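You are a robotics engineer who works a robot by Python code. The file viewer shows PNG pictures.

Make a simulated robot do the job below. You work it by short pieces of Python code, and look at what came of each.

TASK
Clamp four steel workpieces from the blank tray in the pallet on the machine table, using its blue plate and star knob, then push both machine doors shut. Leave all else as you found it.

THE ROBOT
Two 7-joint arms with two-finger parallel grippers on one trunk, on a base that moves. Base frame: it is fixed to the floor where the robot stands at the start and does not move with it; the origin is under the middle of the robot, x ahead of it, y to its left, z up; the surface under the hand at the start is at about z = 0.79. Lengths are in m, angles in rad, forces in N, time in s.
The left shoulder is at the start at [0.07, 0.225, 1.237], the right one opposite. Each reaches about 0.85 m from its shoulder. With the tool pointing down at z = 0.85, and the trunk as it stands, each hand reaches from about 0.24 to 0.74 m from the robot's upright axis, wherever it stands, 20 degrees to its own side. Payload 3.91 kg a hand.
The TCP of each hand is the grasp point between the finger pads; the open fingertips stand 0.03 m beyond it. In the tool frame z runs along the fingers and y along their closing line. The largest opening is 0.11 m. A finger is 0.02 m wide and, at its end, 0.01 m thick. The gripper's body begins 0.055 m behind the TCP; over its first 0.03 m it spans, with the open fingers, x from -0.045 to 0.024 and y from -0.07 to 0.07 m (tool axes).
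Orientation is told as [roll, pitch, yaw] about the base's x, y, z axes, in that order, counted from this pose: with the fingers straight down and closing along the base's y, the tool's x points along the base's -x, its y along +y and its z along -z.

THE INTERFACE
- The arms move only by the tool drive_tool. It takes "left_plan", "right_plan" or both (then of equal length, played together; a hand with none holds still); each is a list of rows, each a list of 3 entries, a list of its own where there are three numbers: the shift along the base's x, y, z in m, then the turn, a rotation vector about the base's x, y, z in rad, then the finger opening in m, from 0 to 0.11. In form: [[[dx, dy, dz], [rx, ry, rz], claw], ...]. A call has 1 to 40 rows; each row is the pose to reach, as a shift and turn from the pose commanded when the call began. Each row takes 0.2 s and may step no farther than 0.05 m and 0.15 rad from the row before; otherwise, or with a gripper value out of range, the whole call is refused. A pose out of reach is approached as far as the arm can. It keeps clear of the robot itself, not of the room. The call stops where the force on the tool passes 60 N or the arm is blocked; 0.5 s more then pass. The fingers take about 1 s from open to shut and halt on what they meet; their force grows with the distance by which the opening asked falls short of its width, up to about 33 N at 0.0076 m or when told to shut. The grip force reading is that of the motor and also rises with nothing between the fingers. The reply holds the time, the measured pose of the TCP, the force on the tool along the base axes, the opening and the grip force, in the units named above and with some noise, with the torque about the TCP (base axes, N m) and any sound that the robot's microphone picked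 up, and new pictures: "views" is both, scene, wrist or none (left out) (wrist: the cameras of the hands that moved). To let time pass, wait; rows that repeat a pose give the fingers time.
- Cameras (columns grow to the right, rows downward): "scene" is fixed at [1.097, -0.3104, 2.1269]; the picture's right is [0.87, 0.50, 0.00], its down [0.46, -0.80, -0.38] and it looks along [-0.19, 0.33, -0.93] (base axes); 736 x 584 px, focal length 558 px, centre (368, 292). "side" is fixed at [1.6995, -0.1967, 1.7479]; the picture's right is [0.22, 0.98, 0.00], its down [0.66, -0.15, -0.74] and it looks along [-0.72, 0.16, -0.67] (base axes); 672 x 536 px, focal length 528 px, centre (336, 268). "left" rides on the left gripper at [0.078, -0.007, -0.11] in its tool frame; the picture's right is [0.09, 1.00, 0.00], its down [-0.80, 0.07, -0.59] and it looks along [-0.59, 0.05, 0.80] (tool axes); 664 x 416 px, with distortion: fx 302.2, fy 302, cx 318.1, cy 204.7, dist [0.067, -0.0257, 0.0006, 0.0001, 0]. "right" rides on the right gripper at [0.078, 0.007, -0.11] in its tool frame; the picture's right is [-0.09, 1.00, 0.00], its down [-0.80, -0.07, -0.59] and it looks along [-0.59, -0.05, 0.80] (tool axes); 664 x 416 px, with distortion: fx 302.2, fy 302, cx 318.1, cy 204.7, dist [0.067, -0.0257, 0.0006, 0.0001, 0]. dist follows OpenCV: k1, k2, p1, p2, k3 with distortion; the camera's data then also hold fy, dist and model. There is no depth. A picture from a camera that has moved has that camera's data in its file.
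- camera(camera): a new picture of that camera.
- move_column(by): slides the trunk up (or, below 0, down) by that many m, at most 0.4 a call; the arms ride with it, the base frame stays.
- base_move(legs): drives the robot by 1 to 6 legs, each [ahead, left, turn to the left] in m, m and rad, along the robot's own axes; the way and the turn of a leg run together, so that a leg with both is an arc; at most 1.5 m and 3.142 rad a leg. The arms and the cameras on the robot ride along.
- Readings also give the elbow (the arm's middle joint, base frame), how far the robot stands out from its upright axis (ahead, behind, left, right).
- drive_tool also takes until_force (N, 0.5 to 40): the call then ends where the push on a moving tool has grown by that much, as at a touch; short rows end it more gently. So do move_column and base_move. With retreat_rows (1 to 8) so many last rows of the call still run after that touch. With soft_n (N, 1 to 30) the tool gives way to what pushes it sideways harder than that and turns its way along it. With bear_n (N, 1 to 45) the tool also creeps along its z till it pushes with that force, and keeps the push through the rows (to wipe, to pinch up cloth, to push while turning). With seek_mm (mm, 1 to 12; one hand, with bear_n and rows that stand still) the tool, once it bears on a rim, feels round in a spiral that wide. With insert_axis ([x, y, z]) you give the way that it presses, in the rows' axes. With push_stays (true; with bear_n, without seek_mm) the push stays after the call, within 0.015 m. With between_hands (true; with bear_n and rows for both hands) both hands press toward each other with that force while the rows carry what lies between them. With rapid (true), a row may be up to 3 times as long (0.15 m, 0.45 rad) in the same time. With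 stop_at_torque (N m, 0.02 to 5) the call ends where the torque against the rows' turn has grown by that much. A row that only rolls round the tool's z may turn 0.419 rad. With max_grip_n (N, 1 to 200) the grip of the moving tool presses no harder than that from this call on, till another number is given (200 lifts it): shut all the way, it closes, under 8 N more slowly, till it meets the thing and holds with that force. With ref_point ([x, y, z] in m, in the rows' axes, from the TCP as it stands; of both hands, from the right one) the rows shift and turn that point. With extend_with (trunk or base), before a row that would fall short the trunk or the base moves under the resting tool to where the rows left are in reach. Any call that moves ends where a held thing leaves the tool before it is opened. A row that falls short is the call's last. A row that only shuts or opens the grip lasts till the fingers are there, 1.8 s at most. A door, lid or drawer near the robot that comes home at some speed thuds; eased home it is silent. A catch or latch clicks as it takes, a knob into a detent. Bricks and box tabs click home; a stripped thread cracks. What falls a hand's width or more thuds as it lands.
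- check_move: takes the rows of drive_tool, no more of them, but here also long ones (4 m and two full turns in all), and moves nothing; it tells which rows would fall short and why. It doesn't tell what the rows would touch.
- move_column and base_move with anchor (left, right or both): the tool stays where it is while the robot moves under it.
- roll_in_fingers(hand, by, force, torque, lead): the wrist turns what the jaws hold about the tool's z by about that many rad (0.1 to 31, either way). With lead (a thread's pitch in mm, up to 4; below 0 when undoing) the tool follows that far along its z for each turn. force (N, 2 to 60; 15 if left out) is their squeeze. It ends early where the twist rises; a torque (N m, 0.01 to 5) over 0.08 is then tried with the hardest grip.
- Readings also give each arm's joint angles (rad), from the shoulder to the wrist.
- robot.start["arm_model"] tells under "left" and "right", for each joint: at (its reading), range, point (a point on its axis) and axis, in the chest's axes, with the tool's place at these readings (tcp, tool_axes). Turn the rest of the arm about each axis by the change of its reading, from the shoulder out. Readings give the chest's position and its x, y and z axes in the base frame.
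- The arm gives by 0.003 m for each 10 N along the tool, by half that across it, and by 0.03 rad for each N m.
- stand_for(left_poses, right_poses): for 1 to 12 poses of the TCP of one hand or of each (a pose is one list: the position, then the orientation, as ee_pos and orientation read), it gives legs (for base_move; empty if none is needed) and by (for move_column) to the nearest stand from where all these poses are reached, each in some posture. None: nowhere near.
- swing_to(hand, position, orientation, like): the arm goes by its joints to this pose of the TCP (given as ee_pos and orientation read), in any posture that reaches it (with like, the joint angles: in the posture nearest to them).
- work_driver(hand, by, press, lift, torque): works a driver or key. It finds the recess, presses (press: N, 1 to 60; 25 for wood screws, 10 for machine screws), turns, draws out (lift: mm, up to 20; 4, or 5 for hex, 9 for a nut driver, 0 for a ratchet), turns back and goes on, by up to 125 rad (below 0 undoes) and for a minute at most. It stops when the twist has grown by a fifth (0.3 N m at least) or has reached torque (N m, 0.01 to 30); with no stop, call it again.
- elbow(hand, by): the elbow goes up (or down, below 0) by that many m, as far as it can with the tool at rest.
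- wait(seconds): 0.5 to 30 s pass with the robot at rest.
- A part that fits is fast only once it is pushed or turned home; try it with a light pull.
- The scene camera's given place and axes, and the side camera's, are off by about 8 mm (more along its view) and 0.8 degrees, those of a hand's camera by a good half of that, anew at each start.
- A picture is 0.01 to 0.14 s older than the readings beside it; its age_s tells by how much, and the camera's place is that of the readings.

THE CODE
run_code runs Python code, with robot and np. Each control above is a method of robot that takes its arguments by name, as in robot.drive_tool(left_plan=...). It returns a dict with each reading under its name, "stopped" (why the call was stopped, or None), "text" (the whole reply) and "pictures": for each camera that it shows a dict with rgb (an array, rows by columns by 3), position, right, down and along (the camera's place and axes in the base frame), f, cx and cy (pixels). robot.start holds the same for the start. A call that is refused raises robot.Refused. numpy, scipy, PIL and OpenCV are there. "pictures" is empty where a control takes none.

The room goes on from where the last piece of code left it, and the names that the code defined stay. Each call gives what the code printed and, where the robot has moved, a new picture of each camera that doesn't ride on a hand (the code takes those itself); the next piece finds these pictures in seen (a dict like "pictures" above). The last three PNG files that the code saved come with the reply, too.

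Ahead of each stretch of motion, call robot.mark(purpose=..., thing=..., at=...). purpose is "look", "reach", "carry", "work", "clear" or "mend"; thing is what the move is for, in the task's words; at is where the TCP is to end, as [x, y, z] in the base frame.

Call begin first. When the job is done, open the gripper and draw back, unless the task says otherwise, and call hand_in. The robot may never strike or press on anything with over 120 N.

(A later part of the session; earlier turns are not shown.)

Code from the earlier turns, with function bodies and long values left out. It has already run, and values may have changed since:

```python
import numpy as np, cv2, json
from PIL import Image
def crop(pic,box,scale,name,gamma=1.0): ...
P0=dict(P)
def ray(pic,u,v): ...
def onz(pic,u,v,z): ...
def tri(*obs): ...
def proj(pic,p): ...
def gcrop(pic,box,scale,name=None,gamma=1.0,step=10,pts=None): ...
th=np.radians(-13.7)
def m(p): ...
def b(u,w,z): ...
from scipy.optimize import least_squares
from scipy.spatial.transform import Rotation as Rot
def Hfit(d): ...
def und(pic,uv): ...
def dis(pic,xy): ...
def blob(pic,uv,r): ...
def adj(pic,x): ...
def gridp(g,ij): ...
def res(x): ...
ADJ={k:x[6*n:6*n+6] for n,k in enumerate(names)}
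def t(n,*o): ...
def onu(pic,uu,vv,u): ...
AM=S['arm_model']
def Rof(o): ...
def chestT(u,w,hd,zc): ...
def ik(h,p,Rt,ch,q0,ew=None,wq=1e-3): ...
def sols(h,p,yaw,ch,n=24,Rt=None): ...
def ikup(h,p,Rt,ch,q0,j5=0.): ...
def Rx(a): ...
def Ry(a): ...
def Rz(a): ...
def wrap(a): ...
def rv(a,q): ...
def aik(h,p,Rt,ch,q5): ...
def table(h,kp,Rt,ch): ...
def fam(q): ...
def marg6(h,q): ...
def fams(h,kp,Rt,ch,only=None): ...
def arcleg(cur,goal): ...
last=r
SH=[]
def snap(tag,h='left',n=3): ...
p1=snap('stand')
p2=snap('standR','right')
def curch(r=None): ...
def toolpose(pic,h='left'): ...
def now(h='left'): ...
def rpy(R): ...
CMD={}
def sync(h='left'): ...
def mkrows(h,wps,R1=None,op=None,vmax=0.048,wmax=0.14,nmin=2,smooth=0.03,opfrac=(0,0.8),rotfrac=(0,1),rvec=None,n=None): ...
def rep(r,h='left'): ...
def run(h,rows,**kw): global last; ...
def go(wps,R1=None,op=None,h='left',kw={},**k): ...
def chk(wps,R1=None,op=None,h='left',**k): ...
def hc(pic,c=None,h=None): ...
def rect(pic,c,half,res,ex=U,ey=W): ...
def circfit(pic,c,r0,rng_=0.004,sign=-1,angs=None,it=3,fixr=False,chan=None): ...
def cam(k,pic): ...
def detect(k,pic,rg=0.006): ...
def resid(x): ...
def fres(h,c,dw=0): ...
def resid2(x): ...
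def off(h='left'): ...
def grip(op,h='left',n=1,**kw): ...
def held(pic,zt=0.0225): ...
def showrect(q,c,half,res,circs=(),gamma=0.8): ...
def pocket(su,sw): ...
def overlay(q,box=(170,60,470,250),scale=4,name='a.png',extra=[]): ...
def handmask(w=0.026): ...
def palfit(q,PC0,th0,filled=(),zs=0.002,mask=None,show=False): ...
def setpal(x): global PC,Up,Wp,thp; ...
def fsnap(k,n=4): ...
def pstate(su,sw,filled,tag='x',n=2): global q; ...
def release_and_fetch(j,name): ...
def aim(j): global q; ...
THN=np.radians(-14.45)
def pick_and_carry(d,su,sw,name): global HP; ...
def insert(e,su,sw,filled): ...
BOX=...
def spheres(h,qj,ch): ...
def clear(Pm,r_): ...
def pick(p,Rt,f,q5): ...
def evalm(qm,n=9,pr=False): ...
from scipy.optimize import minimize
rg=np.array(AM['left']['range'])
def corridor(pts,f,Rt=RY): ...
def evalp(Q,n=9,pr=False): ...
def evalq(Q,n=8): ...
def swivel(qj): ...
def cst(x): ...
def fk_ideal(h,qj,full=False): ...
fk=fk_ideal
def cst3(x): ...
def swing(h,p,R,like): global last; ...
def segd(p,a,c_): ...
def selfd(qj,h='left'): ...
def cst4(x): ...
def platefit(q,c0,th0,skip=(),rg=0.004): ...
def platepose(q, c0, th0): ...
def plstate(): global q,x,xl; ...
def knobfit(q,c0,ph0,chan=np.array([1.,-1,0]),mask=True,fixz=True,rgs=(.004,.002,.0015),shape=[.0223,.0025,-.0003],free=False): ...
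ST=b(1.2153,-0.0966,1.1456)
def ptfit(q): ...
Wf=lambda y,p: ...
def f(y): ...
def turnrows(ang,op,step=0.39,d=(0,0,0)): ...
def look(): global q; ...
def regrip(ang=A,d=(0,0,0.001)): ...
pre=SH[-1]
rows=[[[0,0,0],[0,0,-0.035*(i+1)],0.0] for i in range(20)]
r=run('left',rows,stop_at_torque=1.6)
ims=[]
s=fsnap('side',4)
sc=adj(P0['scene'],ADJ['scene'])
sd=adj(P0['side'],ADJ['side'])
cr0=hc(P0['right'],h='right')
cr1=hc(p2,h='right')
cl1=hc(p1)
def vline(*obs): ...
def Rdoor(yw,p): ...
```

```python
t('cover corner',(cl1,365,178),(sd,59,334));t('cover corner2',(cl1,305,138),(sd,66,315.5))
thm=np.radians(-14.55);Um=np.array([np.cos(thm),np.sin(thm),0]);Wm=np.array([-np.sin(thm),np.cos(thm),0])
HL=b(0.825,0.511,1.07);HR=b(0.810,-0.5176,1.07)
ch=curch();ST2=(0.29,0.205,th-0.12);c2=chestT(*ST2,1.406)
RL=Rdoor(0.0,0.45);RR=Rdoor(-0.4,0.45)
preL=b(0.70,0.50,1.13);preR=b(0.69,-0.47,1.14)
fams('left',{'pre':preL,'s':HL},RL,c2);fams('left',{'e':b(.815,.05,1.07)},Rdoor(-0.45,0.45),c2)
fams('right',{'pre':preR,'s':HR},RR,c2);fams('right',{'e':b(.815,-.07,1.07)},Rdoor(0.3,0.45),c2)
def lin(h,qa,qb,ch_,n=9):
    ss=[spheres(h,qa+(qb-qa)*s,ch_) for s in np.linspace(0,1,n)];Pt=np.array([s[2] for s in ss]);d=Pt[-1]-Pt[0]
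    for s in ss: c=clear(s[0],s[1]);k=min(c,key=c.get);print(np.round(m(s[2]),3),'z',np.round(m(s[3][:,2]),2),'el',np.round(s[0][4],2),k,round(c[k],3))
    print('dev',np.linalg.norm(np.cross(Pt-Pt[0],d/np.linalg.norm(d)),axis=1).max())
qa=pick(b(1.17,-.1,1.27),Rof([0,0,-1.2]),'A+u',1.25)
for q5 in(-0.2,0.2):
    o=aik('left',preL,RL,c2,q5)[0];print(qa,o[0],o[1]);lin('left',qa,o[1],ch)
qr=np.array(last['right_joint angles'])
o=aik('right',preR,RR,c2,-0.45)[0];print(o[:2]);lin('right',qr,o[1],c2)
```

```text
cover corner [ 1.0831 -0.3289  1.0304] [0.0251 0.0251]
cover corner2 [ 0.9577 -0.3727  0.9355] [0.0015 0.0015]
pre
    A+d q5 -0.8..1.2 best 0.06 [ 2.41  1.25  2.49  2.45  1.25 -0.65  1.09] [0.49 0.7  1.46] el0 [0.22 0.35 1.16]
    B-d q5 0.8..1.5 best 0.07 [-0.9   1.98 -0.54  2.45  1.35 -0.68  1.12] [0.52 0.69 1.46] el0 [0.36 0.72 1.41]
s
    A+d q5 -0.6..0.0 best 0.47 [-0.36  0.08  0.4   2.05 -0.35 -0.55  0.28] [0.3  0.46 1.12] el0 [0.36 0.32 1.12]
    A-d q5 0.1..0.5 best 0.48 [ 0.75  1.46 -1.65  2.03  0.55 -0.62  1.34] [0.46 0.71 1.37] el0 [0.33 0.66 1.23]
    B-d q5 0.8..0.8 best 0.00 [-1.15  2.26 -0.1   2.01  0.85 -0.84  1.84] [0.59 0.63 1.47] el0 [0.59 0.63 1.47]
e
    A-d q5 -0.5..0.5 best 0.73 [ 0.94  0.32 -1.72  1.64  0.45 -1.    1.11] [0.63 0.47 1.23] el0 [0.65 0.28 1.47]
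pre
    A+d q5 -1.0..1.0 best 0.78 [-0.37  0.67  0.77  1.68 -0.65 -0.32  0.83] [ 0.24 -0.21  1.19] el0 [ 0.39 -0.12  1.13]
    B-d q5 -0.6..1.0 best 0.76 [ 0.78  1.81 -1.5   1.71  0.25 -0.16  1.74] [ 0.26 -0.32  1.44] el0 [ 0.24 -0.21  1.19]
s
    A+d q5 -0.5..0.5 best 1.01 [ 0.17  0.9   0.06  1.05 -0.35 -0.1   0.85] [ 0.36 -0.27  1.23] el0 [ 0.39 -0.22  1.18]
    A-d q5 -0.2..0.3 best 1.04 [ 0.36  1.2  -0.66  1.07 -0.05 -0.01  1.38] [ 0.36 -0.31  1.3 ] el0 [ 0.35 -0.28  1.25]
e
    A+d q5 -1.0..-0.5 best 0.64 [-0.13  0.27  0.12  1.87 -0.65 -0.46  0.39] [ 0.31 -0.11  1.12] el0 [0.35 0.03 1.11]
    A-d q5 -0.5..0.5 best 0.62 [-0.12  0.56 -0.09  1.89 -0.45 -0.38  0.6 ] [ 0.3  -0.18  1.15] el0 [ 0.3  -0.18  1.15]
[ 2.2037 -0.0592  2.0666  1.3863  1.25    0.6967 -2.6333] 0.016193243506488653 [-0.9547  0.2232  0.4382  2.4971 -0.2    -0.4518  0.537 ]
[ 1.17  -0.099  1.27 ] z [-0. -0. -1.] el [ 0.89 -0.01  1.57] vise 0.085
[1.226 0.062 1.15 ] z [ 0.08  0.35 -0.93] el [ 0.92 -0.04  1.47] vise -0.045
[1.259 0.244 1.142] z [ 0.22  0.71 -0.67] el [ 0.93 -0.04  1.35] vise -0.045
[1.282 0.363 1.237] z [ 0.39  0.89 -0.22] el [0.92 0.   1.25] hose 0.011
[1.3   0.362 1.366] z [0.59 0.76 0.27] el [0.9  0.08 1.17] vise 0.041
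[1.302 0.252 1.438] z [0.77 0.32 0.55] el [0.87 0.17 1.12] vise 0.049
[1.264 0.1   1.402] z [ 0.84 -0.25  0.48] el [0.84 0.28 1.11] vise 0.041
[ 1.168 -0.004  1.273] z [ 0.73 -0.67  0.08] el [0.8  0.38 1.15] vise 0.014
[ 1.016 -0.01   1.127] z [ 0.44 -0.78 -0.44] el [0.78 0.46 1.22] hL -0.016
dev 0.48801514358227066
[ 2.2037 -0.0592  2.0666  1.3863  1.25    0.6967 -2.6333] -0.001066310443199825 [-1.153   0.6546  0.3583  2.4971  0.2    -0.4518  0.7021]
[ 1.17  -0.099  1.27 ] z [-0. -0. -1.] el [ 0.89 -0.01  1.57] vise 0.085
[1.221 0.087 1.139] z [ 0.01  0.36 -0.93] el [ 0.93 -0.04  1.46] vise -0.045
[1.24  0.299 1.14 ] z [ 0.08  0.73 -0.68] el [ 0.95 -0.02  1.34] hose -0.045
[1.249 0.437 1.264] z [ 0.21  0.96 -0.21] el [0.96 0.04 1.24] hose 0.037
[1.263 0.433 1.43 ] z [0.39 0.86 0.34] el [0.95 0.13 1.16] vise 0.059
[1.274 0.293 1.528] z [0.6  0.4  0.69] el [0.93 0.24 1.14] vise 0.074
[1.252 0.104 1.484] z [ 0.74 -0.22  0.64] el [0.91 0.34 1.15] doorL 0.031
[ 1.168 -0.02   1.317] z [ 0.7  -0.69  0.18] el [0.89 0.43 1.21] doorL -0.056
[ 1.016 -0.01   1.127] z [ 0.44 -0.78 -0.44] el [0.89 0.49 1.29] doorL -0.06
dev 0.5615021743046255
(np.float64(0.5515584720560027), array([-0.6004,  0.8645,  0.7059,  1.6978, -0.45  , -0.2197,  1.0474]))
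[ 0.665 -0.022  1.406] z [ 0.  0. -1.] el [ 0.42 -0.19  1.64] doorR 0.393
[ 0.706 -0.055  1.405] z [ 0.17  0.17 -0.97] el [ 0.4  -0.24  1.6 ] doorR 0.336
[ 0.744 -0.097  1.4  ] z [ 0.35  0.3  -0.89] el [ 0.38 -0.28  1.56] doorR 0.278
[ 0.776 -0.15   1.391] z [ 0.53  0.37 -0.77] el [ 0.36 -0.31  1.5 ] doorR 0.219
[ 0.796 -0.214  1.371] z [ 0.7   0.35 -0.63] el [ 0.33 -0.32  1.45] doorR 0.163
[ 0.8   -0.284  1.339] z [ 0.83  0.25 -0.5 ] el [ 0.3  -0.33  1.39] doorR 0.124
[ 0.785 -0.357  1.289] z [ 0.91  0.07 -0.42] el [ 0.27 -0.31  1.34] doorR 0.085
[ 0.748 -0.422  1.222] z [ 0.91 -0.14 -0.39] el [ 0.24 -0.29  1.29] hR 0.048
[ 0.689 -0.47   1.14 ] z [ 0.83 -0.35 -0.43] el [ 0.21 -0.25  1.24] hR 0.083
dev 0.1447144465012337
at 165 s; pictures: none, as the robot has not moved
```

```python
BOX['cover']=([1.0,-0.4,0.5],[1.2,0.45,1.03]);BOX['post']=([0.26,0.6,0],[0.42,0.9,1.2]);BOX['stud']=([1.19,-0.122,1.0],[1.24,-0.072,1.162])
BOX['hL']=([0.812,0.498,0.89],[0.88,0.524,1.2]);BOX['hR']=([0.797,-0.531,0.89],[0.88,-0.505,1.2]);BOX['doorR']=([0.868,-1.2,0.8],[0.9,-0.46,2.2])
LO=np.array([v[0] for v in BOX.values()]);HI=np.array([v[1] for v in BOX.values()])
from scipy.spatial.transform import Slerp
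def emu(h,q0,poses,ch_,n=8,pr=True):
    rg_=np.array(AM[h]['range']);qj=np.clip(q0,rg_[:,0]+1e-3,rg_[:,1]-1e-3);c,Rc=ch_
    for p,R in poses:
        p0,Ra=fk(h,qj);p1_,Rb=Rc.T@(p-c),Rc.T@R;w_=cv2.Rodrigues(Rb@Ra.T)[0].ravel();worst=(9,'')
        for s in np.linspace(0,1,n+1)[1:]:
            pp=p0+(p1_-p0)*s;RR_=cv2.Rodrigues(w_*s)[0]@Ra;qp=qj.copy()
            def f(x):
                a,Rr=fk(h,x);return np.r_[a-pp,.3*cv2.Rodrigues(Rr@RR_.T)[0].ravel(),3e-3*(x-qp),2e-3*np.maximum(0,.4-np.minimum(x-rg_[:,0],rg_[:,1]-x))]
            so=least_squares(f,qj,bounds=(rg_[:,0],rg_[:,1]),max_nfev=30);qj=so.x
            sp=spheres(h,qj,ch_);cl_=clear(sp[0],sp[1]);k=min(cl_,key=cl_.get);worst=min(worst,(round(cl_[k],3),k))
        if pr: print(np.round(m(p),2),np.round(qj,2),'err %.4f'%np.linalg.norm(so.fun[:6]),'el',np.round(sp[0][4],2),worst)
    return qj
ST2=(0.27,0.205,th-0.3);c2=chestT(*ST2,1.406)
RL=Rdoor(0.1,0.45);preL=b(0.73,0.49,1.10)
def back(p,R): return ch[0]+ch[1]@c2[1].T@(p-c2[0]),ch[1]@c2[1].T@R
pP,RP=back(preL,RL);print('pre pose at this stand',m(pP),m(RP[:,2]))
q0=np.array(last['left_joint angles']);Rn=Rof([0,0,-1.35]);R1=Rdoor(-0.95,0.6)
qa=emu('left',q0,[(b(1.217,-.099,1.25),Rn),(b(1.2,-.2,1.28),R1)],ch);print(swivel(qa))
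def evs(Q,n=9):
    a,c_=Q;ss=[spheres('left',a+(c_-a)*s,ch) for s in np.linspace(0,1,n)];Pt=np.array([s[2] for s in ss]);d=Pt[-1]-Pt[0]
    dev=np.array([segd(p,Pt[0],Pt[-1]) for p in Pt]);Pm=np.array([s[0] for s in ss])[:,:,None];mc=np.linalg.norm(np.maximum(np.maximum(LO-Pm,Pm-HI),0),axis=3)-ss[0][1][None,:,None]
    return (np.diff(Pt,axis=0)**2).sum()*n+200*(np.maximum(0.06-mc,0)**2).sum()+50*(np.maximum(dev-.1,0)**2).sum()+200*(np.maximum(0,min(Pt[0,2],Pt[-1,2])-Pt[:,2]-.015)**2).sum()
def cs(x):
    s=spheres('left',x,ch);return evs([qa,x])+6*np.sum((s[2]-pP)**2)+0.5*np.sum(cv2.Rodrigues(s[3]@RP.T)[0]**2)+10*max(0,-0.6-swivel(x))**2
s5=minimize(cs,[0.5,0.0,0.7,1.5,0.3,-0.9,-0.7],method='L-BFGS-B',bounds=[(a+.15,c_-.15) for a,c_ in rg],options=dict(maxiter=60));print(s5.fun,s5.x,swivel(s5.x));lin('left',qa,s5.x,ch)
qb=emu('left',s5.x,[(pP,RP)],ch)
for nm,qq in(('swing end',s5.x),('pre',qb)):
  for s in np.linspace(0,1,6):
    cc=chestT(0.557+(ST2[0]-.557)*s,0.204,-1.418+(ST2[2]+1.418)*s,1.406);sp=spheres('left',qq,cc);cl_=clear(sp[0],sp[1]);k=min(cl_,key=cl_.get);print(nm,np.round(m(sp[2]),2),k,round(cl_[k],3))
emu('left',qb,[(b(.815,.511,1.07),RL),(b(.812,.28,1.07),Rdoor(-.15,.45)),(b(.81,.05,1.07),Rdoor(-.4,.45))],c2)
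```

```text
pre pose at this stand [1.071  0.0305 1.0971] [ 0.6386 -0.6316 -0.4396]
[ 1.22 -0.1   1.25] [ 2.11  0.1   2.07  1.17  1.27  0.71 -2.75] err 0.0000 el [0.94 0.   1.55] (np.float64(-0.013), 'stud')
[ 1.2  -0.2   1.28] [ 2.18 -0.32  2.15  1.8   0.74 -0.44 -2.77] err 0.0000 el [ 0.81 -0.03  1.56] (np.float64(0.057), 'stud')
-2.32635446033684
0.8280149141299845 [ 0.9416  0.0025  0.5537  1.4409  1.3161 -1.0816 -1.5094] -0.6263063581575036
[ 1.2  -0.2   1.28] z [ 0.48 -0.67 -0.56] el [ 0.81 -0.03  1.56] vise 0.093
[ 1.25  -0.161  1.28 ] z [ 0.55 -0.63 -0.55] el [ 0.83 -0.05  1.53] vise 0.063
[ 1.289 -0.127  1.287] z [ 0.61 -0.59 -0.53] el [ 0.85 -0.06  1.49] vise 0.052
[ 1.316 -0.102  1.299] z [ 0.65 -0.55 -0.53] el [ 0.87 -0.06  1.45] vise 0.054
[ 1.33  -0.092  1.31 ] z [ 0.67 -0.52 -0.53] el [ 0.88 -0.06  1.4 ] vise 0.064
[ 1.334 -0.095  1.315] z [ 0.67 -0.5  -0.55] el [ 0.89 -0.06  1.36] vise 0.073
[ 1.326 -0.111  1.308] z [ 0.65 -0.48 -0.59] el [ 0.9  -0.05  1.32] vise 0.077
[ 1.307 -0.134  1.285] z [ 0.62 -0.44 -0.65] el [ 0.9  -0.03  1.28] vise 0.076
[ 1.279 -0.156  1.243] z [ 0.58 -0.38 -0.72] el [ 0.9  -0.    1.24] stud 0.058
dev 0.09961496339333868
[1.07 0.03 1.1 ] [-0.61 -0.4   0.69  2.39 -0.45 -0.51  0.17] err 0.0000 el [0.64 0.32 1.17] (np.float64(-0.027), 'vise')
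swing end [ 1.28 -0.15  1.25] stud 0.061
swing end [ 1.27 -0.02  1.25] vise 0.01
swing end [1.24 0.12 1.25] vise 0.004
swing end [1.19 0.26 1.25] vise 0.054
swing end [1.11 0.4  1.25] doorL 0.036
swing end [1.01 0.53 1.25] doorL -0.05
pre [1.07 0.03 1.1 ] cover 0.027
pre [1.03 0.12 1.1 ] cover 0.034
pre [0.98 0.22 1.1 ] cover 0.04
pre [0.91 0.31 1.1 ] doorL 0.023
pre [0.83 0.4  1.1 ] doorL 0.011
pre [0.73 0.49 1.1 ] hL 0.052
[0.82 0.51 1.07] [-0.4  -0.12  0.63  2.11 -0.31 -0.55  0.2 ] err 0.0000 el [0.3  0.41 1.12] (np.float64(-0.03), 'hL')
[0.81 0.28 1.07] [-0.41 -0.13 -0.06  2.12  0.23 -0.56 -0.19] err 0.0000 el [0.3  0.39 1.13] (np.float64(-0.022), 'hL')
[0.81 0.05 1.07] [-0.06 -0.18 -0.53  1.73  0.55 -0.54 -0.29] err 0.0000 el [0.38 0.34 1.11] (np.float64(0.09), 'sill')
at 165 s; pictures: none, as the robot has not moved
```

```python
pP=b(0.95,-0.15,1.15);RP=Rdoor(-0.85,0.45)
for pa in (b(1.13,-.21,1.29),):
    qa=emu('left',q0,[(b(1.217,-.099,1.25),Rn),(pa,R1)],ch);print(swivel(qa))
    def evs(Q,n=9):
        a,c_=Q;ss=[spheres('left',a+(c_-a)*s,ch) for s in np.linspace(0,1,n)];Pt=np.array([s[2] for s in ss])
        dev=np.array([segd(p,Pt[0],Pt[-1]) for p in Pt]);Pm=np.array([s[0] for s in ss])[:,:,None];mc=np.linalg.norm(np.maximum(np.maximum(LO-Pm,Pm-HI),0),axis=3)-ss[0][1][None,:,None]
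        return (np.diff(Pt,axis=0)**2).sum()*n+200*(np.maximum(0.065-mc,0)**2).sum()+100*(np.maximum(dev-.15,0)**2).sum()+200*(np.maximum(0,min(Pt[0,2],Pt[-1,2])-Pt[:,2]-.02)**2).sum()
    s5=minimize(cs,[0.3,0.0,0.7,1.8,0.5,-0.9,-0.7],method='L-BFGS-B',bounds=[(a+.15,c_-.15) for a,c_ in rg],options=dict(maxiter=60));print(s5.fun,s5.x,swivel(s5.x));lin('left',qa,s5.x,ch)
    qb=emu('left',s5.x,[(pP,RP)],ch)
for s in np.linspace(0,1,6):
    cc=chestT(0.557+(ST2[0]-.557)*s,0.204,-1.418+(ST2[2]+1.418)*s,1.406);sp=spheres('left',qb,cc);cl_=clear(sp[0],sp[1]);k=min(cl_,key=cl_.get);print(np.round(m(sp[2]),2),k,round(cl_[k],3))
emu('left',qb,[(b(.74,.42,1.09),RL),(b(.745,.505,1.07),RL),(b(.815,.511,1.06),RL),(b(.812,.28,1.06),Rdoor(-.15,.45)),(b(.81,.05,1.06),Rdoor(-.4,.45))],c2)
```

```text
[ 1.22 -0.1   1.25] [ 2.11  0.1   2.07  1.17  1.27  0.71 -2.75] err 0.0000 el [0.94 0.   1.55] (np.float64(-0.013), 'stud')
[ 1.13 -0.21  1.29] [ 2.44 -0.4   2.44  1.99  0.53 -0.38 -2.8 ] err 0.0000 el [0.77 0.   1.61] (np.float64(0.058), 'stud')
-2.497508206927217
0.8736338544673835 [ 0.9138 -0.1555  0.5062  1.5253  1.3161 -1.0081 -1.4991] -0.6634547475886925
[ 1.13 -0.21  1.29] z [ 0.48 -0.67 -0.56] el [0.77 0.   1.61] stud 0.128
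[ 1.196 -0.171  1.284] z [ 0.56 -0.62 -0.54] el [ 0.8  -0.03  1.57] vise 0.092
[ 1.25  -0.132  1.29 ] z [ 0.63 -0.57 -0.52] el [ 0.82 -0.05  1.53] vise 0.06
[ 1.287 -0.104  1.304] z [ 0.68 -0.54 -0.5 ] el [ 0.83 -0.06  1.49] vise 0.057
[ 1.308 -0.093  1.321] z [ 0.71 -0.52 -0.48] el [ 0.85 -0.07  1.44] vise 0.07
[ 1.311 -0.103  1.333] z [ 0.71 -0.51 -0.49] el [ 0.85 -0.07  1.38] vise 0.084
[ 1.298 -0.13   1.328] z [ 0.68 -0.5  -0.53] el [ 0.86 -0.06  1.33] vise 0.094
[ 1.268 -0.167  1.299] z [ 0.63 -0.49 -0.6 ] el [ 0.86 -0.04  1.28] vise 0.1
[ 1.222 -0.202  1.243] z [ 0.57 -0.44 -0.7 ] el [ 0.85 -0.02  1.24] stud 0.074
dev 0.1539255667707693
[ 0.95 -0.15  1.15] [-0.34 -0.22 -0.31  2.3   0.8  -0.62 -0.6 ] err 0.0000 el [0.7  0.27 1.12] (np.float64(0.058), 'pallet')
[ 0.95 -0.15  1.15] cover 0.101
[ 0.95 -0.07  1.15] cover 0.102
[0.93 0.01 1.15] cover 0.107
[0.9  0.1  1.15] cover 0.121
[0.85 0.19 1.15] cover 0.154
[0.79 0.28 1.15] doorL 0.13
[0.74 0.42 1.09] [-0.79  0.11  0.07  2.38  0.37 -0.52  0.12] err 0.0000 el [0.22 0.49 1.18] (np.float64(0.055), 'post')
[0.74 0.5  1.07] [-0.87  0.2   0.39  2.27  0.06 -0.42  0.48] err 0.0000 el [0.22 0.53 1.2 ] (np.float64(0.023), 'post')
[0.82 0.51 1.06] [-0.63  0.32  0.37  2.09  0.02 -0.5   0.52] err 0.0000 el [0.29 0.54 1.17] (np.float64(-0.03), 'hL')
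[0.81 0.28 1.06] [-0.39  0.15 -0.2   2.09  0.39 -0.57  0.02] err 0.0000 el [0.33 0.47 1.12] (np.float64(-0.022), 'hL')
[0.81 0.05 1.06] [-0.03 -0.1  -0.58  1.7   0.57 -0.54 -0.2 ] err 0.0000 el [0.4  0.36 1.11] (np.float64(0.081), 'sill')
at 165 s; pictures: none, as the robot has not moved
```

```python
print('post',[onu(sc,*a,0.335) for a in[(344,30),(322,33),(347,57),(330,48),(340,70)]])
sync();c=CMD['left'][0].copy();wp=[c+[0,0,.075],b(1.2,-.2,1.28)]
rows=mkrows('left',wp,R1,smooth=0.012,rotfrac=(0.25,1));txt=robot.check_move(left_plan=rows)['text'];print(txt);assert 'every row' in txt
robot.mark(purpose='clear',thing='star knob and the machine',at=pP.tolist())
grip(0.064)
p22=snap('released',n=3);gcrop(p22,(170,10,480,260),3,'a.png',0.6,10)
r=go(wp,R1,0.064,smooth=0.012,rotfrac=(0.25,1))
s=fsnap('side',4);_=gcrop(s,(60,310,210,420),8,'b.png',0.6)
ch=curch();qa=np.array(r['left_joint angles']);print(swivel(qa))
s5=minimize(cs,[0.9,0.0,0.55,1.45,1.3,-1.0,-1.5],method='L-BFGS-B',bounds=[(a+.15,c_-.15) for a,c_ in rg],options=dict(maxiter=60));print(s5.fun,s5.x,swivel(s5.x));lin('left',qa,s5.x,ch)
```

```text
post [array([0.335 , 0.718 , 1.0964]), array([0.335 , 0.6458, 1.1368]), array([0.335 , 0.7245, 1.0047]), array([0.335 , 0.6674, 1.0759]), array([0.335 , 0.6968, 0.9801])]
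every row is in reach
t=166.7 stop: None | m [ 1.2178 -0.0995  1.1726] rpy [-0.001 -0.003 -1.345] F [-0.5, 0.7, 0.9] M [-0.02, 0.0, -0.01] w 0.0635 g 0.0 
    q [1.913, 0.065, 2.0, 1.192, 1.272, 0.476, -2.751] el [ 0.935 -0.025  1.497] zc 1.4031
     left_mean force : [0.7, -0.27, -0.78]
     right_mean force : [-0.02, 0.05, -0.18]
     left joints allow a turn about the tool's z of : [0.349, -6.283]
t=169.9 stop: None | m [ 1.1965 -0.1959  1.2797] rpy [ 0.024 -0.969 -1.22 ] F [1.2, 0.3, -0.7] M [0.01, -0.02, 0.0] w 0.0635 g 0.0 
    q [2.211, -0.318, 2.171, 1.838, 0.745, -0.442, -2.831] el [ 0.81  -0.027  1.572] zc 1.4051
     left joints allow a turn about the tool's z of : [0.0, -6.109]
-2.3534301916577847
0.5973916014391959 [ 0.8035 -0.2514  0.3792  1.5197  1.3161 -1.1534 -1.4177] -0.6094571466053167
[ 1.194 -0.191  1.282] z [ 0.48 -0.67 -0.56] el [ 0.81 -0.03  1.57] vise 0.089
[ 1.242 -0.155  1.285] z [ 0.56 -0.62 -0.54] el [ 0.82 -0.05  1.53] vise 0.062
[ 1.275 -0.13   1.297] z [ 0.62 -0.59 -0.52] el [ 0.83 -0.06  1.48] vise 0.058
[ 1.291 -0.122  1.313] z [ 0.65 -0.58 -0.5 ] el [ 0.84 -0.07  1.44] vise 0.068
[ 1.291 -0.133  1.323] z [ 0.65 -0.58 -0.5 ] el [ 0.84 -0.07  1.39] vise 0.082
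[ 1.275 -0.16   1.322] z [ 0.62 -0.59 -0.52] el [ 0.84 -0.07  1.34] vise 0.096
[ 1.242 -0.197  1.302] z [ 0.56 -0.59 -0.58] el [ 0.84 -0.05  1.3 ] vise 0.11
[ 1.193 -0.234  1.26 ] z [ 0.48 -0.58 -0.66] el [ 0.83 -0.03  1.25] stud 0.105
[ 1.128 -0.262  1.198] z [ 0.38 -0.54 -0.75] el [ 0.81 -0.01  1.21] pallet 0.078
dev 0.057407461640380845
at 170 s; pictures: scene, side, a.png, b.png
```

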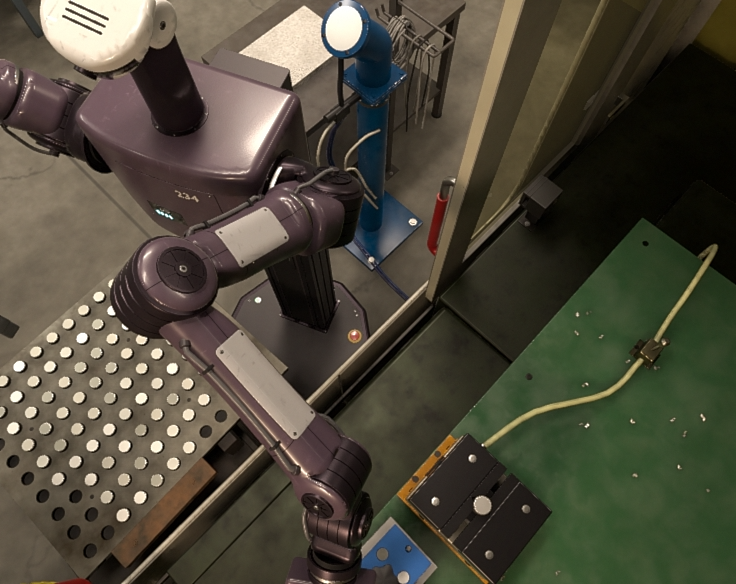

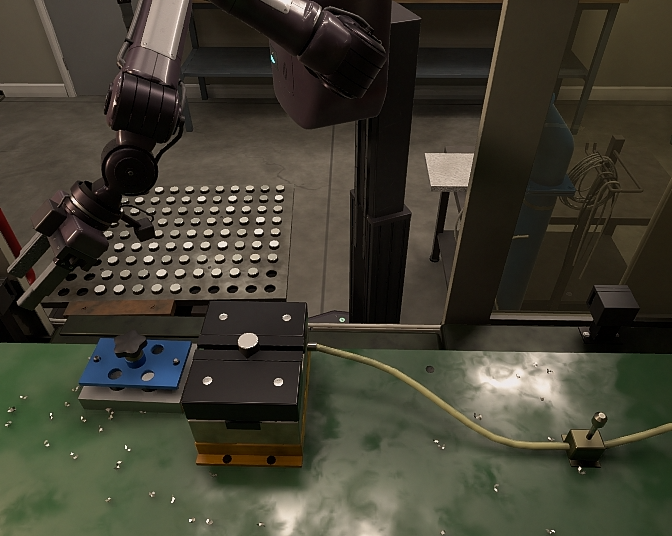

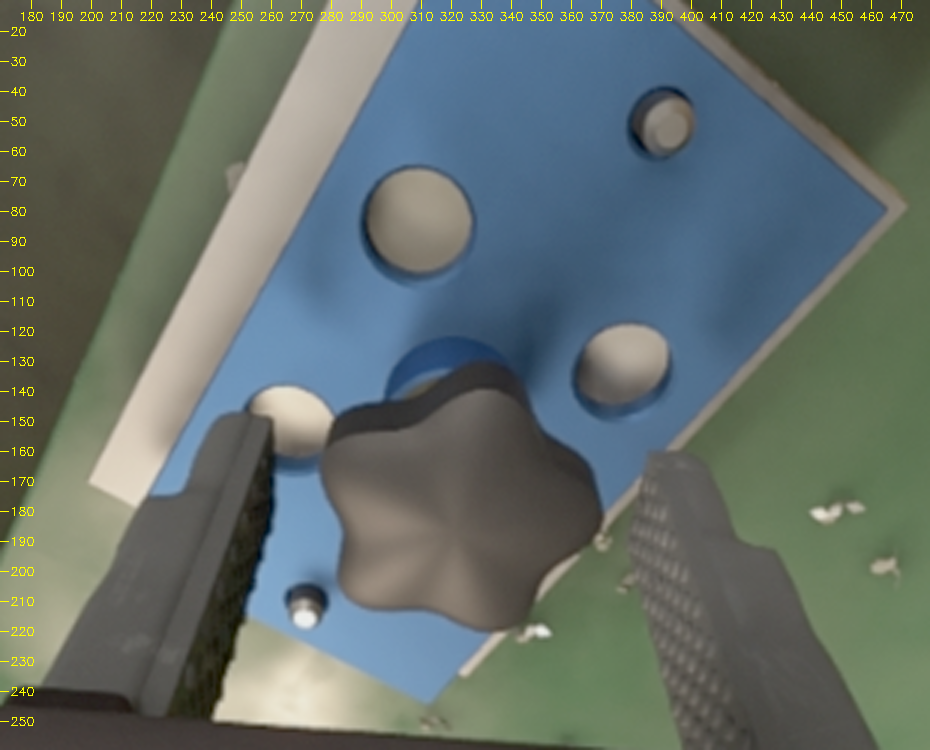

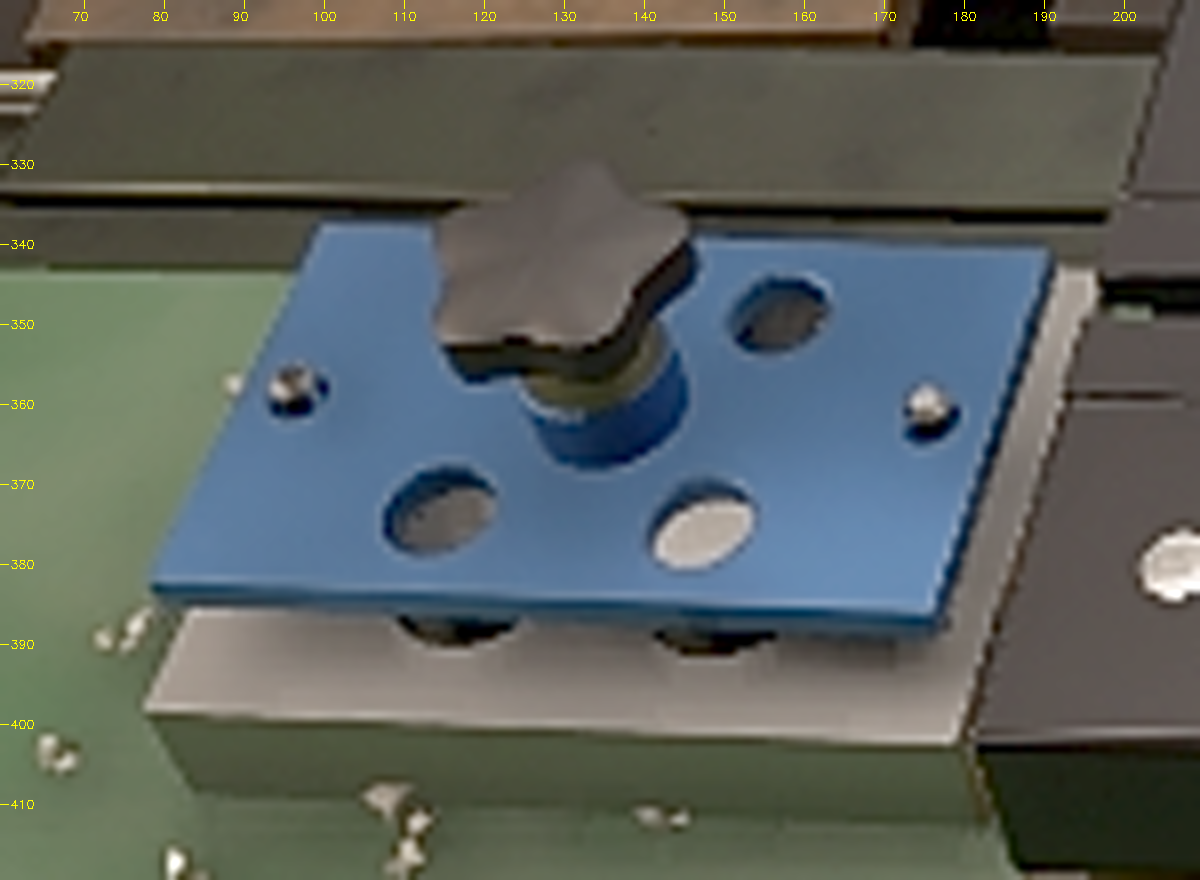

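```python
robot.mark(purpose='clear',thing='the machine, before shutting its doors',at=pP.tolist())
s=spheres('left',s5.x,ch);r=swing('left',s[2]+b(.003,-.005,0),s[3],s5.x)
assert r['stopped'] is None and abs(np.array(r['left_joint angles'])-s5.x).max()<0.3
emu('left',np.array(r['left_joint angles']),[(pP,RP)],ch)
txt=robot.check_move(left_plan=mkrows('left',[pP],RP))['text'];print(txt);assert 'every row' in txt
r=go([pP],RP);assert r['stopped'] is None
qb=np.array(r['left_joint angles']);qr=np.array(r['right_joint angles']);worst=9
for s in np.linspace(0,1,9):
    cc=chestT(0.557+(ST2[0]-.557)*s,0.204+.12*s*(1-s),-1.418+(ST2[2]+1.418)*s,1.406)
    worst=min(worst,*[min(clear(*spheres(h,qq,cc)[:2]).values()) for h,qq in(('left',qb),('right',qr))])
print(worst);assert worst>0.06
g=b(ST2[0],ST2[1],0)
robot.mark(purpose='reach',thing='handles of both machine doors',at=HL.tolist())
last=robot.base_move(legs=[arcleg(np.array(r['robot x, y, heading']),[g[0],g[1],ST2[2]])]);print(last['stopped'],last['robot x, y, heading'],g,ST2[2])
sync('left');sync('right');rep(last);rep(last,'right')
p23=snap('facing');gcrop(p23,(0,0,664,300),2,'a.png',0.7,20)
```

```text
t=173.6 stop: None | m [ 1.1316 -0.2682  1.1973] rpy [-0.083 -0.714 -1.069] F [0.4, 0.1, -0.6] M [-0.01, 0.01, -0.01] w 0.0635 g 0.0 
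    q [0.81, -0.257, 0.389, 1.52, 1.316, -1.147, -1.422] el [ 0.813 -0.008  1.214] zc 1.4038
[ 0.95 -0.15  1.15] [-0.33 -0.19 -0.31  2.3   0.82 -0.63 -0.59] err 0.0000 el [0.7  0.27 1.12] (np.float64(0.072), 'pallet')
every row is in reach
t=176.3 stop: None | m [ 0.9496 -0.15    1.1494] rpy [-0.007 -1.12  -1.086] F [-0.2, 0.2, -0.4] M [0.0, -0.02, 0.01] w 0.0635 g 0.2 
    q [-0.316, -0.082, -0.36, 2.306, 0.888, -0.66, -0.525] el [0.731 0.282 1.114] zc 1.4064
     left joints allow a turn about the tool's z of : [2.793, -0.175]
0.10069701703212362
None [0.3139, 0.1385, -0.548] [0.3109 0.1352 0.    ] -0.5391101075232232
t=179.1 stop: None | m [0.7966 0.2797 1.1488] rpy [-0.006 -1.12  -0.216] F [-0.2, -0.4, 0.8] M [0.0, 0.01, -0.01] w 0.0635 g 0.1 
    q [-0.314, -0.082, -0.36, 2.304, 0.888, -0.663, -0.527] el [0.322 0.394 1.115] zc 1.4052
t=179.1 stop: None | m [ 0.6024 -0.0882  1.4029] rpy [ 0.001  0.003 -0.549] F [-0.2, -0.1, -0.3] M [-0.03, 0.0, 0.01] w 0.1103 g 0.0 
    q [-0.375, 2.559, 0.935, 1.902, -1.456, 0.923, 2.618] el [ 0.322 -0.203  1.642] zc 1.4052
at 179 s; pictures: scene, side, a.png
```

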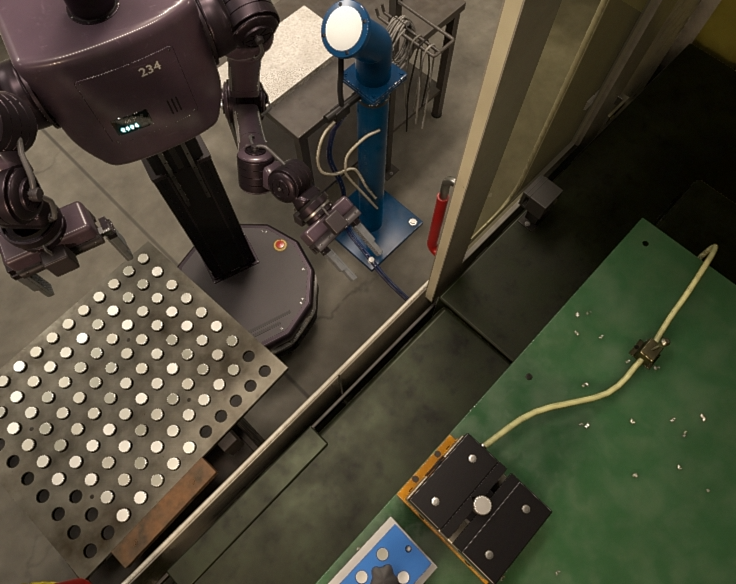

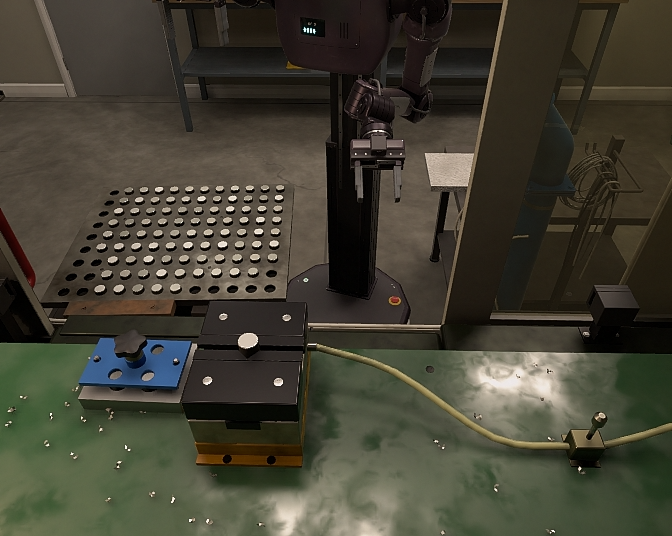

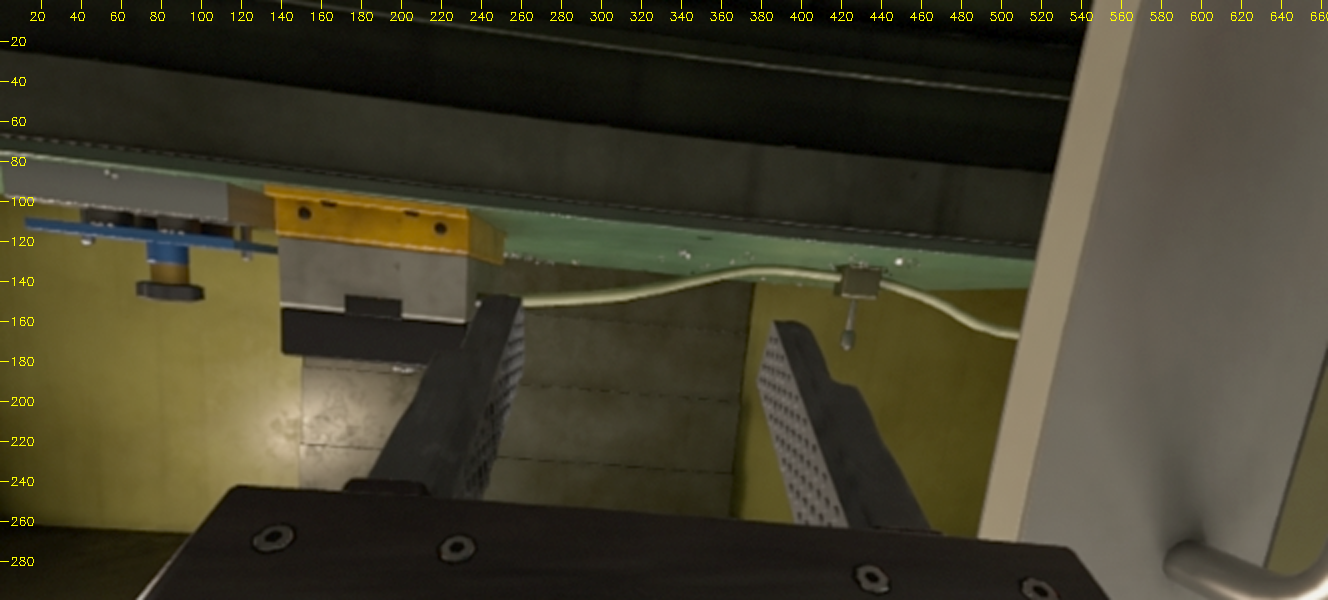

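```python
q=hc(p23)
print('frame L',onu(sd,670,182,.875),onu(sd,622,280,.875),onu(cr0,636,285,.875),onu(cr0,662,302,.875))
print('frame R',onu(cr0,100,217,.853),onu(cr0,60,222,.85),onu(cr0,40,232,.85),onu(cr1,396,194,.85),onu(cr1,400,178,.85))
print('L foot',onu(q,592,278,.885),'L edge',onu(q,566,2,.885),onu(q,508,268,.885),onu(q,549,2,.905))
ch=curch();qr=np.array(last['right_joint angles']);RR=Rdoor(-0.45,0.42)
HL=b(0.825,0.511,1.04);HR=b(0.810,-0.5176,1.10)
preR=HR-0.135*RR[:,2]
o=[aik('right',preR,RR,ch,q5)[0] for q5 in(-0.3,-0.15,0)]
for a in o: print(a[:2])
qt=[a for a in aik('right',preR,RR,ch,-0.2) if a[0]>0.3];qt=min(qt,key=lambda a:np.linalg.norm(a[1]-qr))[1];print(qt);lin('right',qr,qt,ch)
emu('right',qt,[(HR,RR),(HR+.22*Wm,Rdoor(-.15,.42)),(HR+.45*Wm,Rdoor(.15,.42))],ch)
emu('left',np.array(last['left_joint angles']),[(b(.745,.40,1.09),RL),(HL-.085*RL[:,2],RL),(HL,RL),(HL-.22*Wm,Rdoor(-.15,.45)),(HL-.45*Wm,Rdoor(-.4,.45))],ch)
```

```text
frame L [0.875  0.8077 1.2122] [0.875  0.809  0.9639] [0.875  0.7964 0.8149] [0.875  0.8216 0.8628]
frame R [ 0.853  -0.5003  0.8033] [ 0.85   -0.5591  0.8339] [ 0.85   -0.574   0.8672] [ 0.85   -0.5423  0.8408] [ 0.85   -0.5066  0.8159]
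L foot [0.885  0.5084 1.2082] L edge [0.885  0.4376 1.0145] [0.885  0.4394 1.2052] [0.905 0.44  1.006]
(np.float64(0.8993523306710807), array([-0.0337,  1.086 ,  0.0089,  1.6139, -0.3   , -0.3329,  1.1744]))
(np.float64(0.8925615946623036), array([ 0.0582,  1.306 , -0.2853,  1.6207, -0.15  , -0.2949,  1.3944]))
(np.float64(0.8903029423622022), array([ 0.9395,  1.4662, -1.3557,  1.623 ,  0.    , -0.2828,  1.6061]))
[ 0.0011  1.2352 -0.1629  1.6189 -0.2    -0.3045  1.3225]
[ 0.598 -0.086  1.402] z [-0.  0. -1.] el [ 0.32 -0.2   1.64] doorR 0.385
[ 0.635 -0.147  1.404] z [ 0.2   0.07 -0.98] el [ 0.29 -0.24  1.62] doorR 0.32
[ 0.663 -0.211  1.4  ] z [ 0.41  0.1  -0.91] el [ 0.26 -0.27  1.59] doorR 0.264
[ 0.683 -0.277  1.388] z [ 0.59  0.09 -0.81] el [ 0.24 -0.29  1.55] doorR 0.222
[ 0.695 -0.339  1.366] z [ 0.73  0.04 -0.69] el [ 0.22 -0.31  1.5 ] doorR 0.173
[ 0.7   -0.394  1.33 ] z [ 0.82 -0.05 -0.57] el [ 0.2  -0.32  1.45] doorR 0.146
[ 0.7   -0.436  1.282] z [ 0.86 -0.16 -0.48] el [ 0.2  -0.32  1.4 ] hR 0.103
[ 0.699 -0.461  1.222] z [ 0.86 -0.28 -0.42] el [ 0.19 -0.31  1.35] hR 0.076
[ 0.698 -0.464  1.155] z [ 0.82 -0.4  -0.41] el [ 0.2 -0.3  1.3] hR 0.075
dev 0.11646258036581551
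[ 0.81 -0.52  1.1 ] [ 0.68  0.79 -0.48  0.89 -0.27 -0.15  0.91] err 0.0000 el [ 0.35 -0.27  1.25] (np.float64(-0.042), 'hR')
[ 0.81 -0.3   1.1 ] [ 0.36  0.85 -0.5   1.54 -0.22 -0.33  0.98] err 0.0000 el [ 0.29 -0.26  1.22] (np.float64(-0.023), 'hR')
[ 0.82 -0.07  1.1 ] [ 0.36  0.67 -0.71  1.79 -0.17 -0.5   0.82] err 0.0000 el [ 0.31 -0.22  1.18] (np.float64(0.117), 'sill')
[0.74 0.4  1.09] [-0.73  0.18 -0.06  2.37  0.54 -0.54  0.06] err 0.0000 el [0.25 0.51 1.17] (np.float64(0.034), 'post')
[0.75 0.5  1.08] [-0.91  0.3   0.35  2.29  0.15 -0.45  0.54] err 0.0000 el [0.23 0.56 1.22] (np.float64(-0.007), 'post')
[0.82 0.51 1.04] [-0.62  0.41  0.29  2.02  0.12 -0.47  0.57] err 0.0000 el [0.31 0.57 1.17] (np.float64(-0.04), 'hL')
[0.82 0.29 1.04] [-0.36  0.25 -0.22  2.02  0.39 -0.54  0.14] err 0.0000 el [0.34 0.49 1.13] (np.float64(-0.028), 'hL')
[0.82 0.06 1.04] [-0.   -0.04 -0.59  1.67  0.54 -0.53 -0.09] err 0.0000 el [0.41 0.38 1.11] (np.float64(0.059), 'post')
at 179 s; pictures: none, as the robot has not moved
```

```python
BOX['post']=([0.26,0.64,0],[0.42,0.9,1.18]);BOX['pipe']=([0.3,0.56,0],[0.4,0.7,0.9])
ql=np.array(last['left_joint angles'])
for yw,z in((0.35,1.02),(0.45,1.0)):
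    RL=Rdoor(yw,0.45);HL=b(0.825,0.510,z);print(yw,z)
    emu('left',ql,[(b(.76,.37,z+.07),RL),(HL-.085*RL[:,2],RL),(HL,RL),(HL-.22*Wm,Rdoor(-.1,.45)),(HL-.32*Wm,Rdoor(-.1,.45))],ch)
    print([(np.round(a[1],2),np.round(m(a[2]),2)) for q5 in(-.2,0,.2) for a in aik('left',HL,RL,ch,q5)[:1]])
```

```text
0.35 1.02
[0.76 0.37 1.09] [-0.47 -0.12 -0.25  2.24  0.96 -0.42 -0.35] err 0.0000 el [0.28 0.4  1.13] (np.float64(0.093), 'hL')
[0.75 0.48 1.06] [-0.69  0.14  0.08  2.23  0.61 -0.52  0.16] err 0.0000 el [0.25 0.5  1.16] (np.float64(0.031), 'hL')
[0.82 0.51 1.02] [-0.47  0.21  0.16  1.96  0.47 -0.53  0.29] err 0.0000 el [0.32 0.5  1.14] (np.float64(-0.041), 'hL')
[0.82 0.29 1.02] [-0.36  0.16 -0.21  1.96  0.43 -0.48  0.07] err 0.0000 el [0.34 0.47 1.12] (np.float64(-0.024), 'hL')
[0.82 0.19 1.02] [-0.2  -0.03 -0.42  1.8   0.67 -0.43 -0.13] err 0.0000 el [0.36 0.4  1.11] (np.float64(0.041), 'sill')
[(array([-1.26,  2.41,  0.02,  1.97, -0.2 , -1.28,  3.11]), array([0.67, 0.53, 1.45])), (array([-0.16, -0.45,  0.68,  1.97,  0.  , -0.44, -0.26]), array([0.34, 0.3 , 1.13])), (array([-0.34, -0.19,  0.43,  1.97,  0.2 , -0.45, -0.03]), array([0.31, 0.38, 1.12]))]
0.45 1.0
[0.76 0.37 1.07] [-0.4  -0.07 -0.32  2.14  1.13 -0.38 -0.29] err 0.0000 el [0.3  0.41 1.12] (np.float64(0.093), 'hL')
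[0.76 0.48 1.04] [-0.6   0.15 -0.05  2.14  0.83 -0.49  0.11] err 0.0000 el [0.27 0.49 1.15] (np.float64(0.031), 'hL')
[0.82 0.51 1.  ] [-0.41  0.22  0.06  1.87  0.65 -0.52  0.28] err 0.0000 el [0.33 0.5  1.13] (np.float64(-0.042), 'hL')
[0.82 0.29 1.  ] [-0.35  0.16 -0.22  1.9   0.43 -0.43  0.1 ] err 0.0000 el [0.34 0.47 1.12] (np.float64(-0.022), 'hL')
[0.82 0.19 1.  ] [-0.2  -0.03 -0.41  1.74  0.65 -0.39 -0.09] err 0.0000 el [0.36 0.4  1.11] (np.float64(0.024), 'sill')
[(array([-1.41,  2.2 ,  0.28,  1.9 , -0.2 , -1.33,  2.91]), array([0.65, 0.57, 1.41])), (array([ 0.02, -0.61,  0.87,  1.9 ,  0.  , -0.34, -0.44]), array([0.37, 0.24, 1.15])), (array([-0.19, -0.41,  0.57,  1.9 ,  0.2 , -0.35, -0.23]), array([0.34, 0.31, 1.13]))]
at 179 s; pictures: none, as the robot has not moved
```

```python
RL=Rdoor(0.35,0.45);HL=b(0.825,0.510,1.03)
def run2(rl,rr,**kw):
    global last
    r=robot.drive_tool(left_plan=rl,right_plan=rr,**kw);last=r
    for h,rows in(('left',rl),('right',rr)):
        c=CMD[h];CMD[h]=[c[0]+rows[-1][0],Rot.from_rotvec(rows[-1][1]).as_matrix()@c[1],rows[-1][2]]
        if r['stopped']: sync(h)
        rep(r,h)
    return r
robot.mark(purpose='reach',thing='handle of the right machine door',at=HR.tolist())
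r=swing('right',preR,RR,qt);assert r['stopped'] is None
pr1=snap('preR','right',2)
rl=mkrows('left',[b(.755,.38,1.10),HL-.095*RL[:,2]],RL,0.06,n=9,smooth=0.02);rr=mkrows('right',[HR-.07*RR[:,2]],RR,0.06,n=9)
txt=robot.check_move(left_plan=rl,right_plan=rr)['text'];print(txt);assert 'every row' in txt
robot.mark(purpose='reach',thing='handles of both machine doors',at=HL.tolist())
r=run2(rl,rr)
pl2=snap('preL','left',2);pr2=snap('preR2','right',2);ims=[]
for p_,H in((pl2,HL),(pr2,HR)):
    q=hc(p_);ims.append(gcrop(q,(150,0,500,280),2,None,0.7,20,proj(q,[H+[0,0,z] for z in np.linspace(-.12,.04,17)])))
Image.fromarray(np.hstack(ims)).save('a.png')
```

```text
t=183.0 stop: None | m [ 0.6983 -0.4636  1.1573] rpy [ 0.006 -1.153 -0.695] F [-0.3, 0.4, 0.4] M [0.0, -0.01, -0.02] w 0.1103 g 0.1 
    q [-0.033, 1.239, -0.136, 1.637, -0.195, -0.309, 1.326] el [ 0.197 -0.3    1.304] zc 1.406
every row is in reach
t=185.4 stop: None | m [0.7406 0.4807 1.0726] rpy [-0.002 -1.124  0.11 ] F [-0.3, -0.7, -1.1] M [0.02, 0.0, -0.02] w 0.0607 g 0.1 
    q [-0.759, 0.122, 0.077, 2.311, 0.616, -0.52, 0.145] el [0.233 0.494 1.176] zc 1.406
     left joints allow a turn about the tool's z of : [3.491, -1.222]
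     right joints allow a turn about the tool's z of : [6.109, -4.712]
t=185.4 stop: None | m [ 0.7522 -0.4888  1.1286] rpy [-0.006 -1.153 -0.68 ] F [-0.2, -0.5, 0.7] M [-0.01, 0.0, -0.02] w 0.0602 g 0.1 
    q [0.335, 1.005, -0.323, 1.34, -0.264, -0.269, 1.1] el [ 0.258 -0.288  1.256] zc 1.406
     left joints allow a turn about the tool's z of : [3.491, -1.222]
     right joints allow a turn about the tool's z of : [6.109, -4.712]
at 185 s; pictures: scene, side, a.png
```

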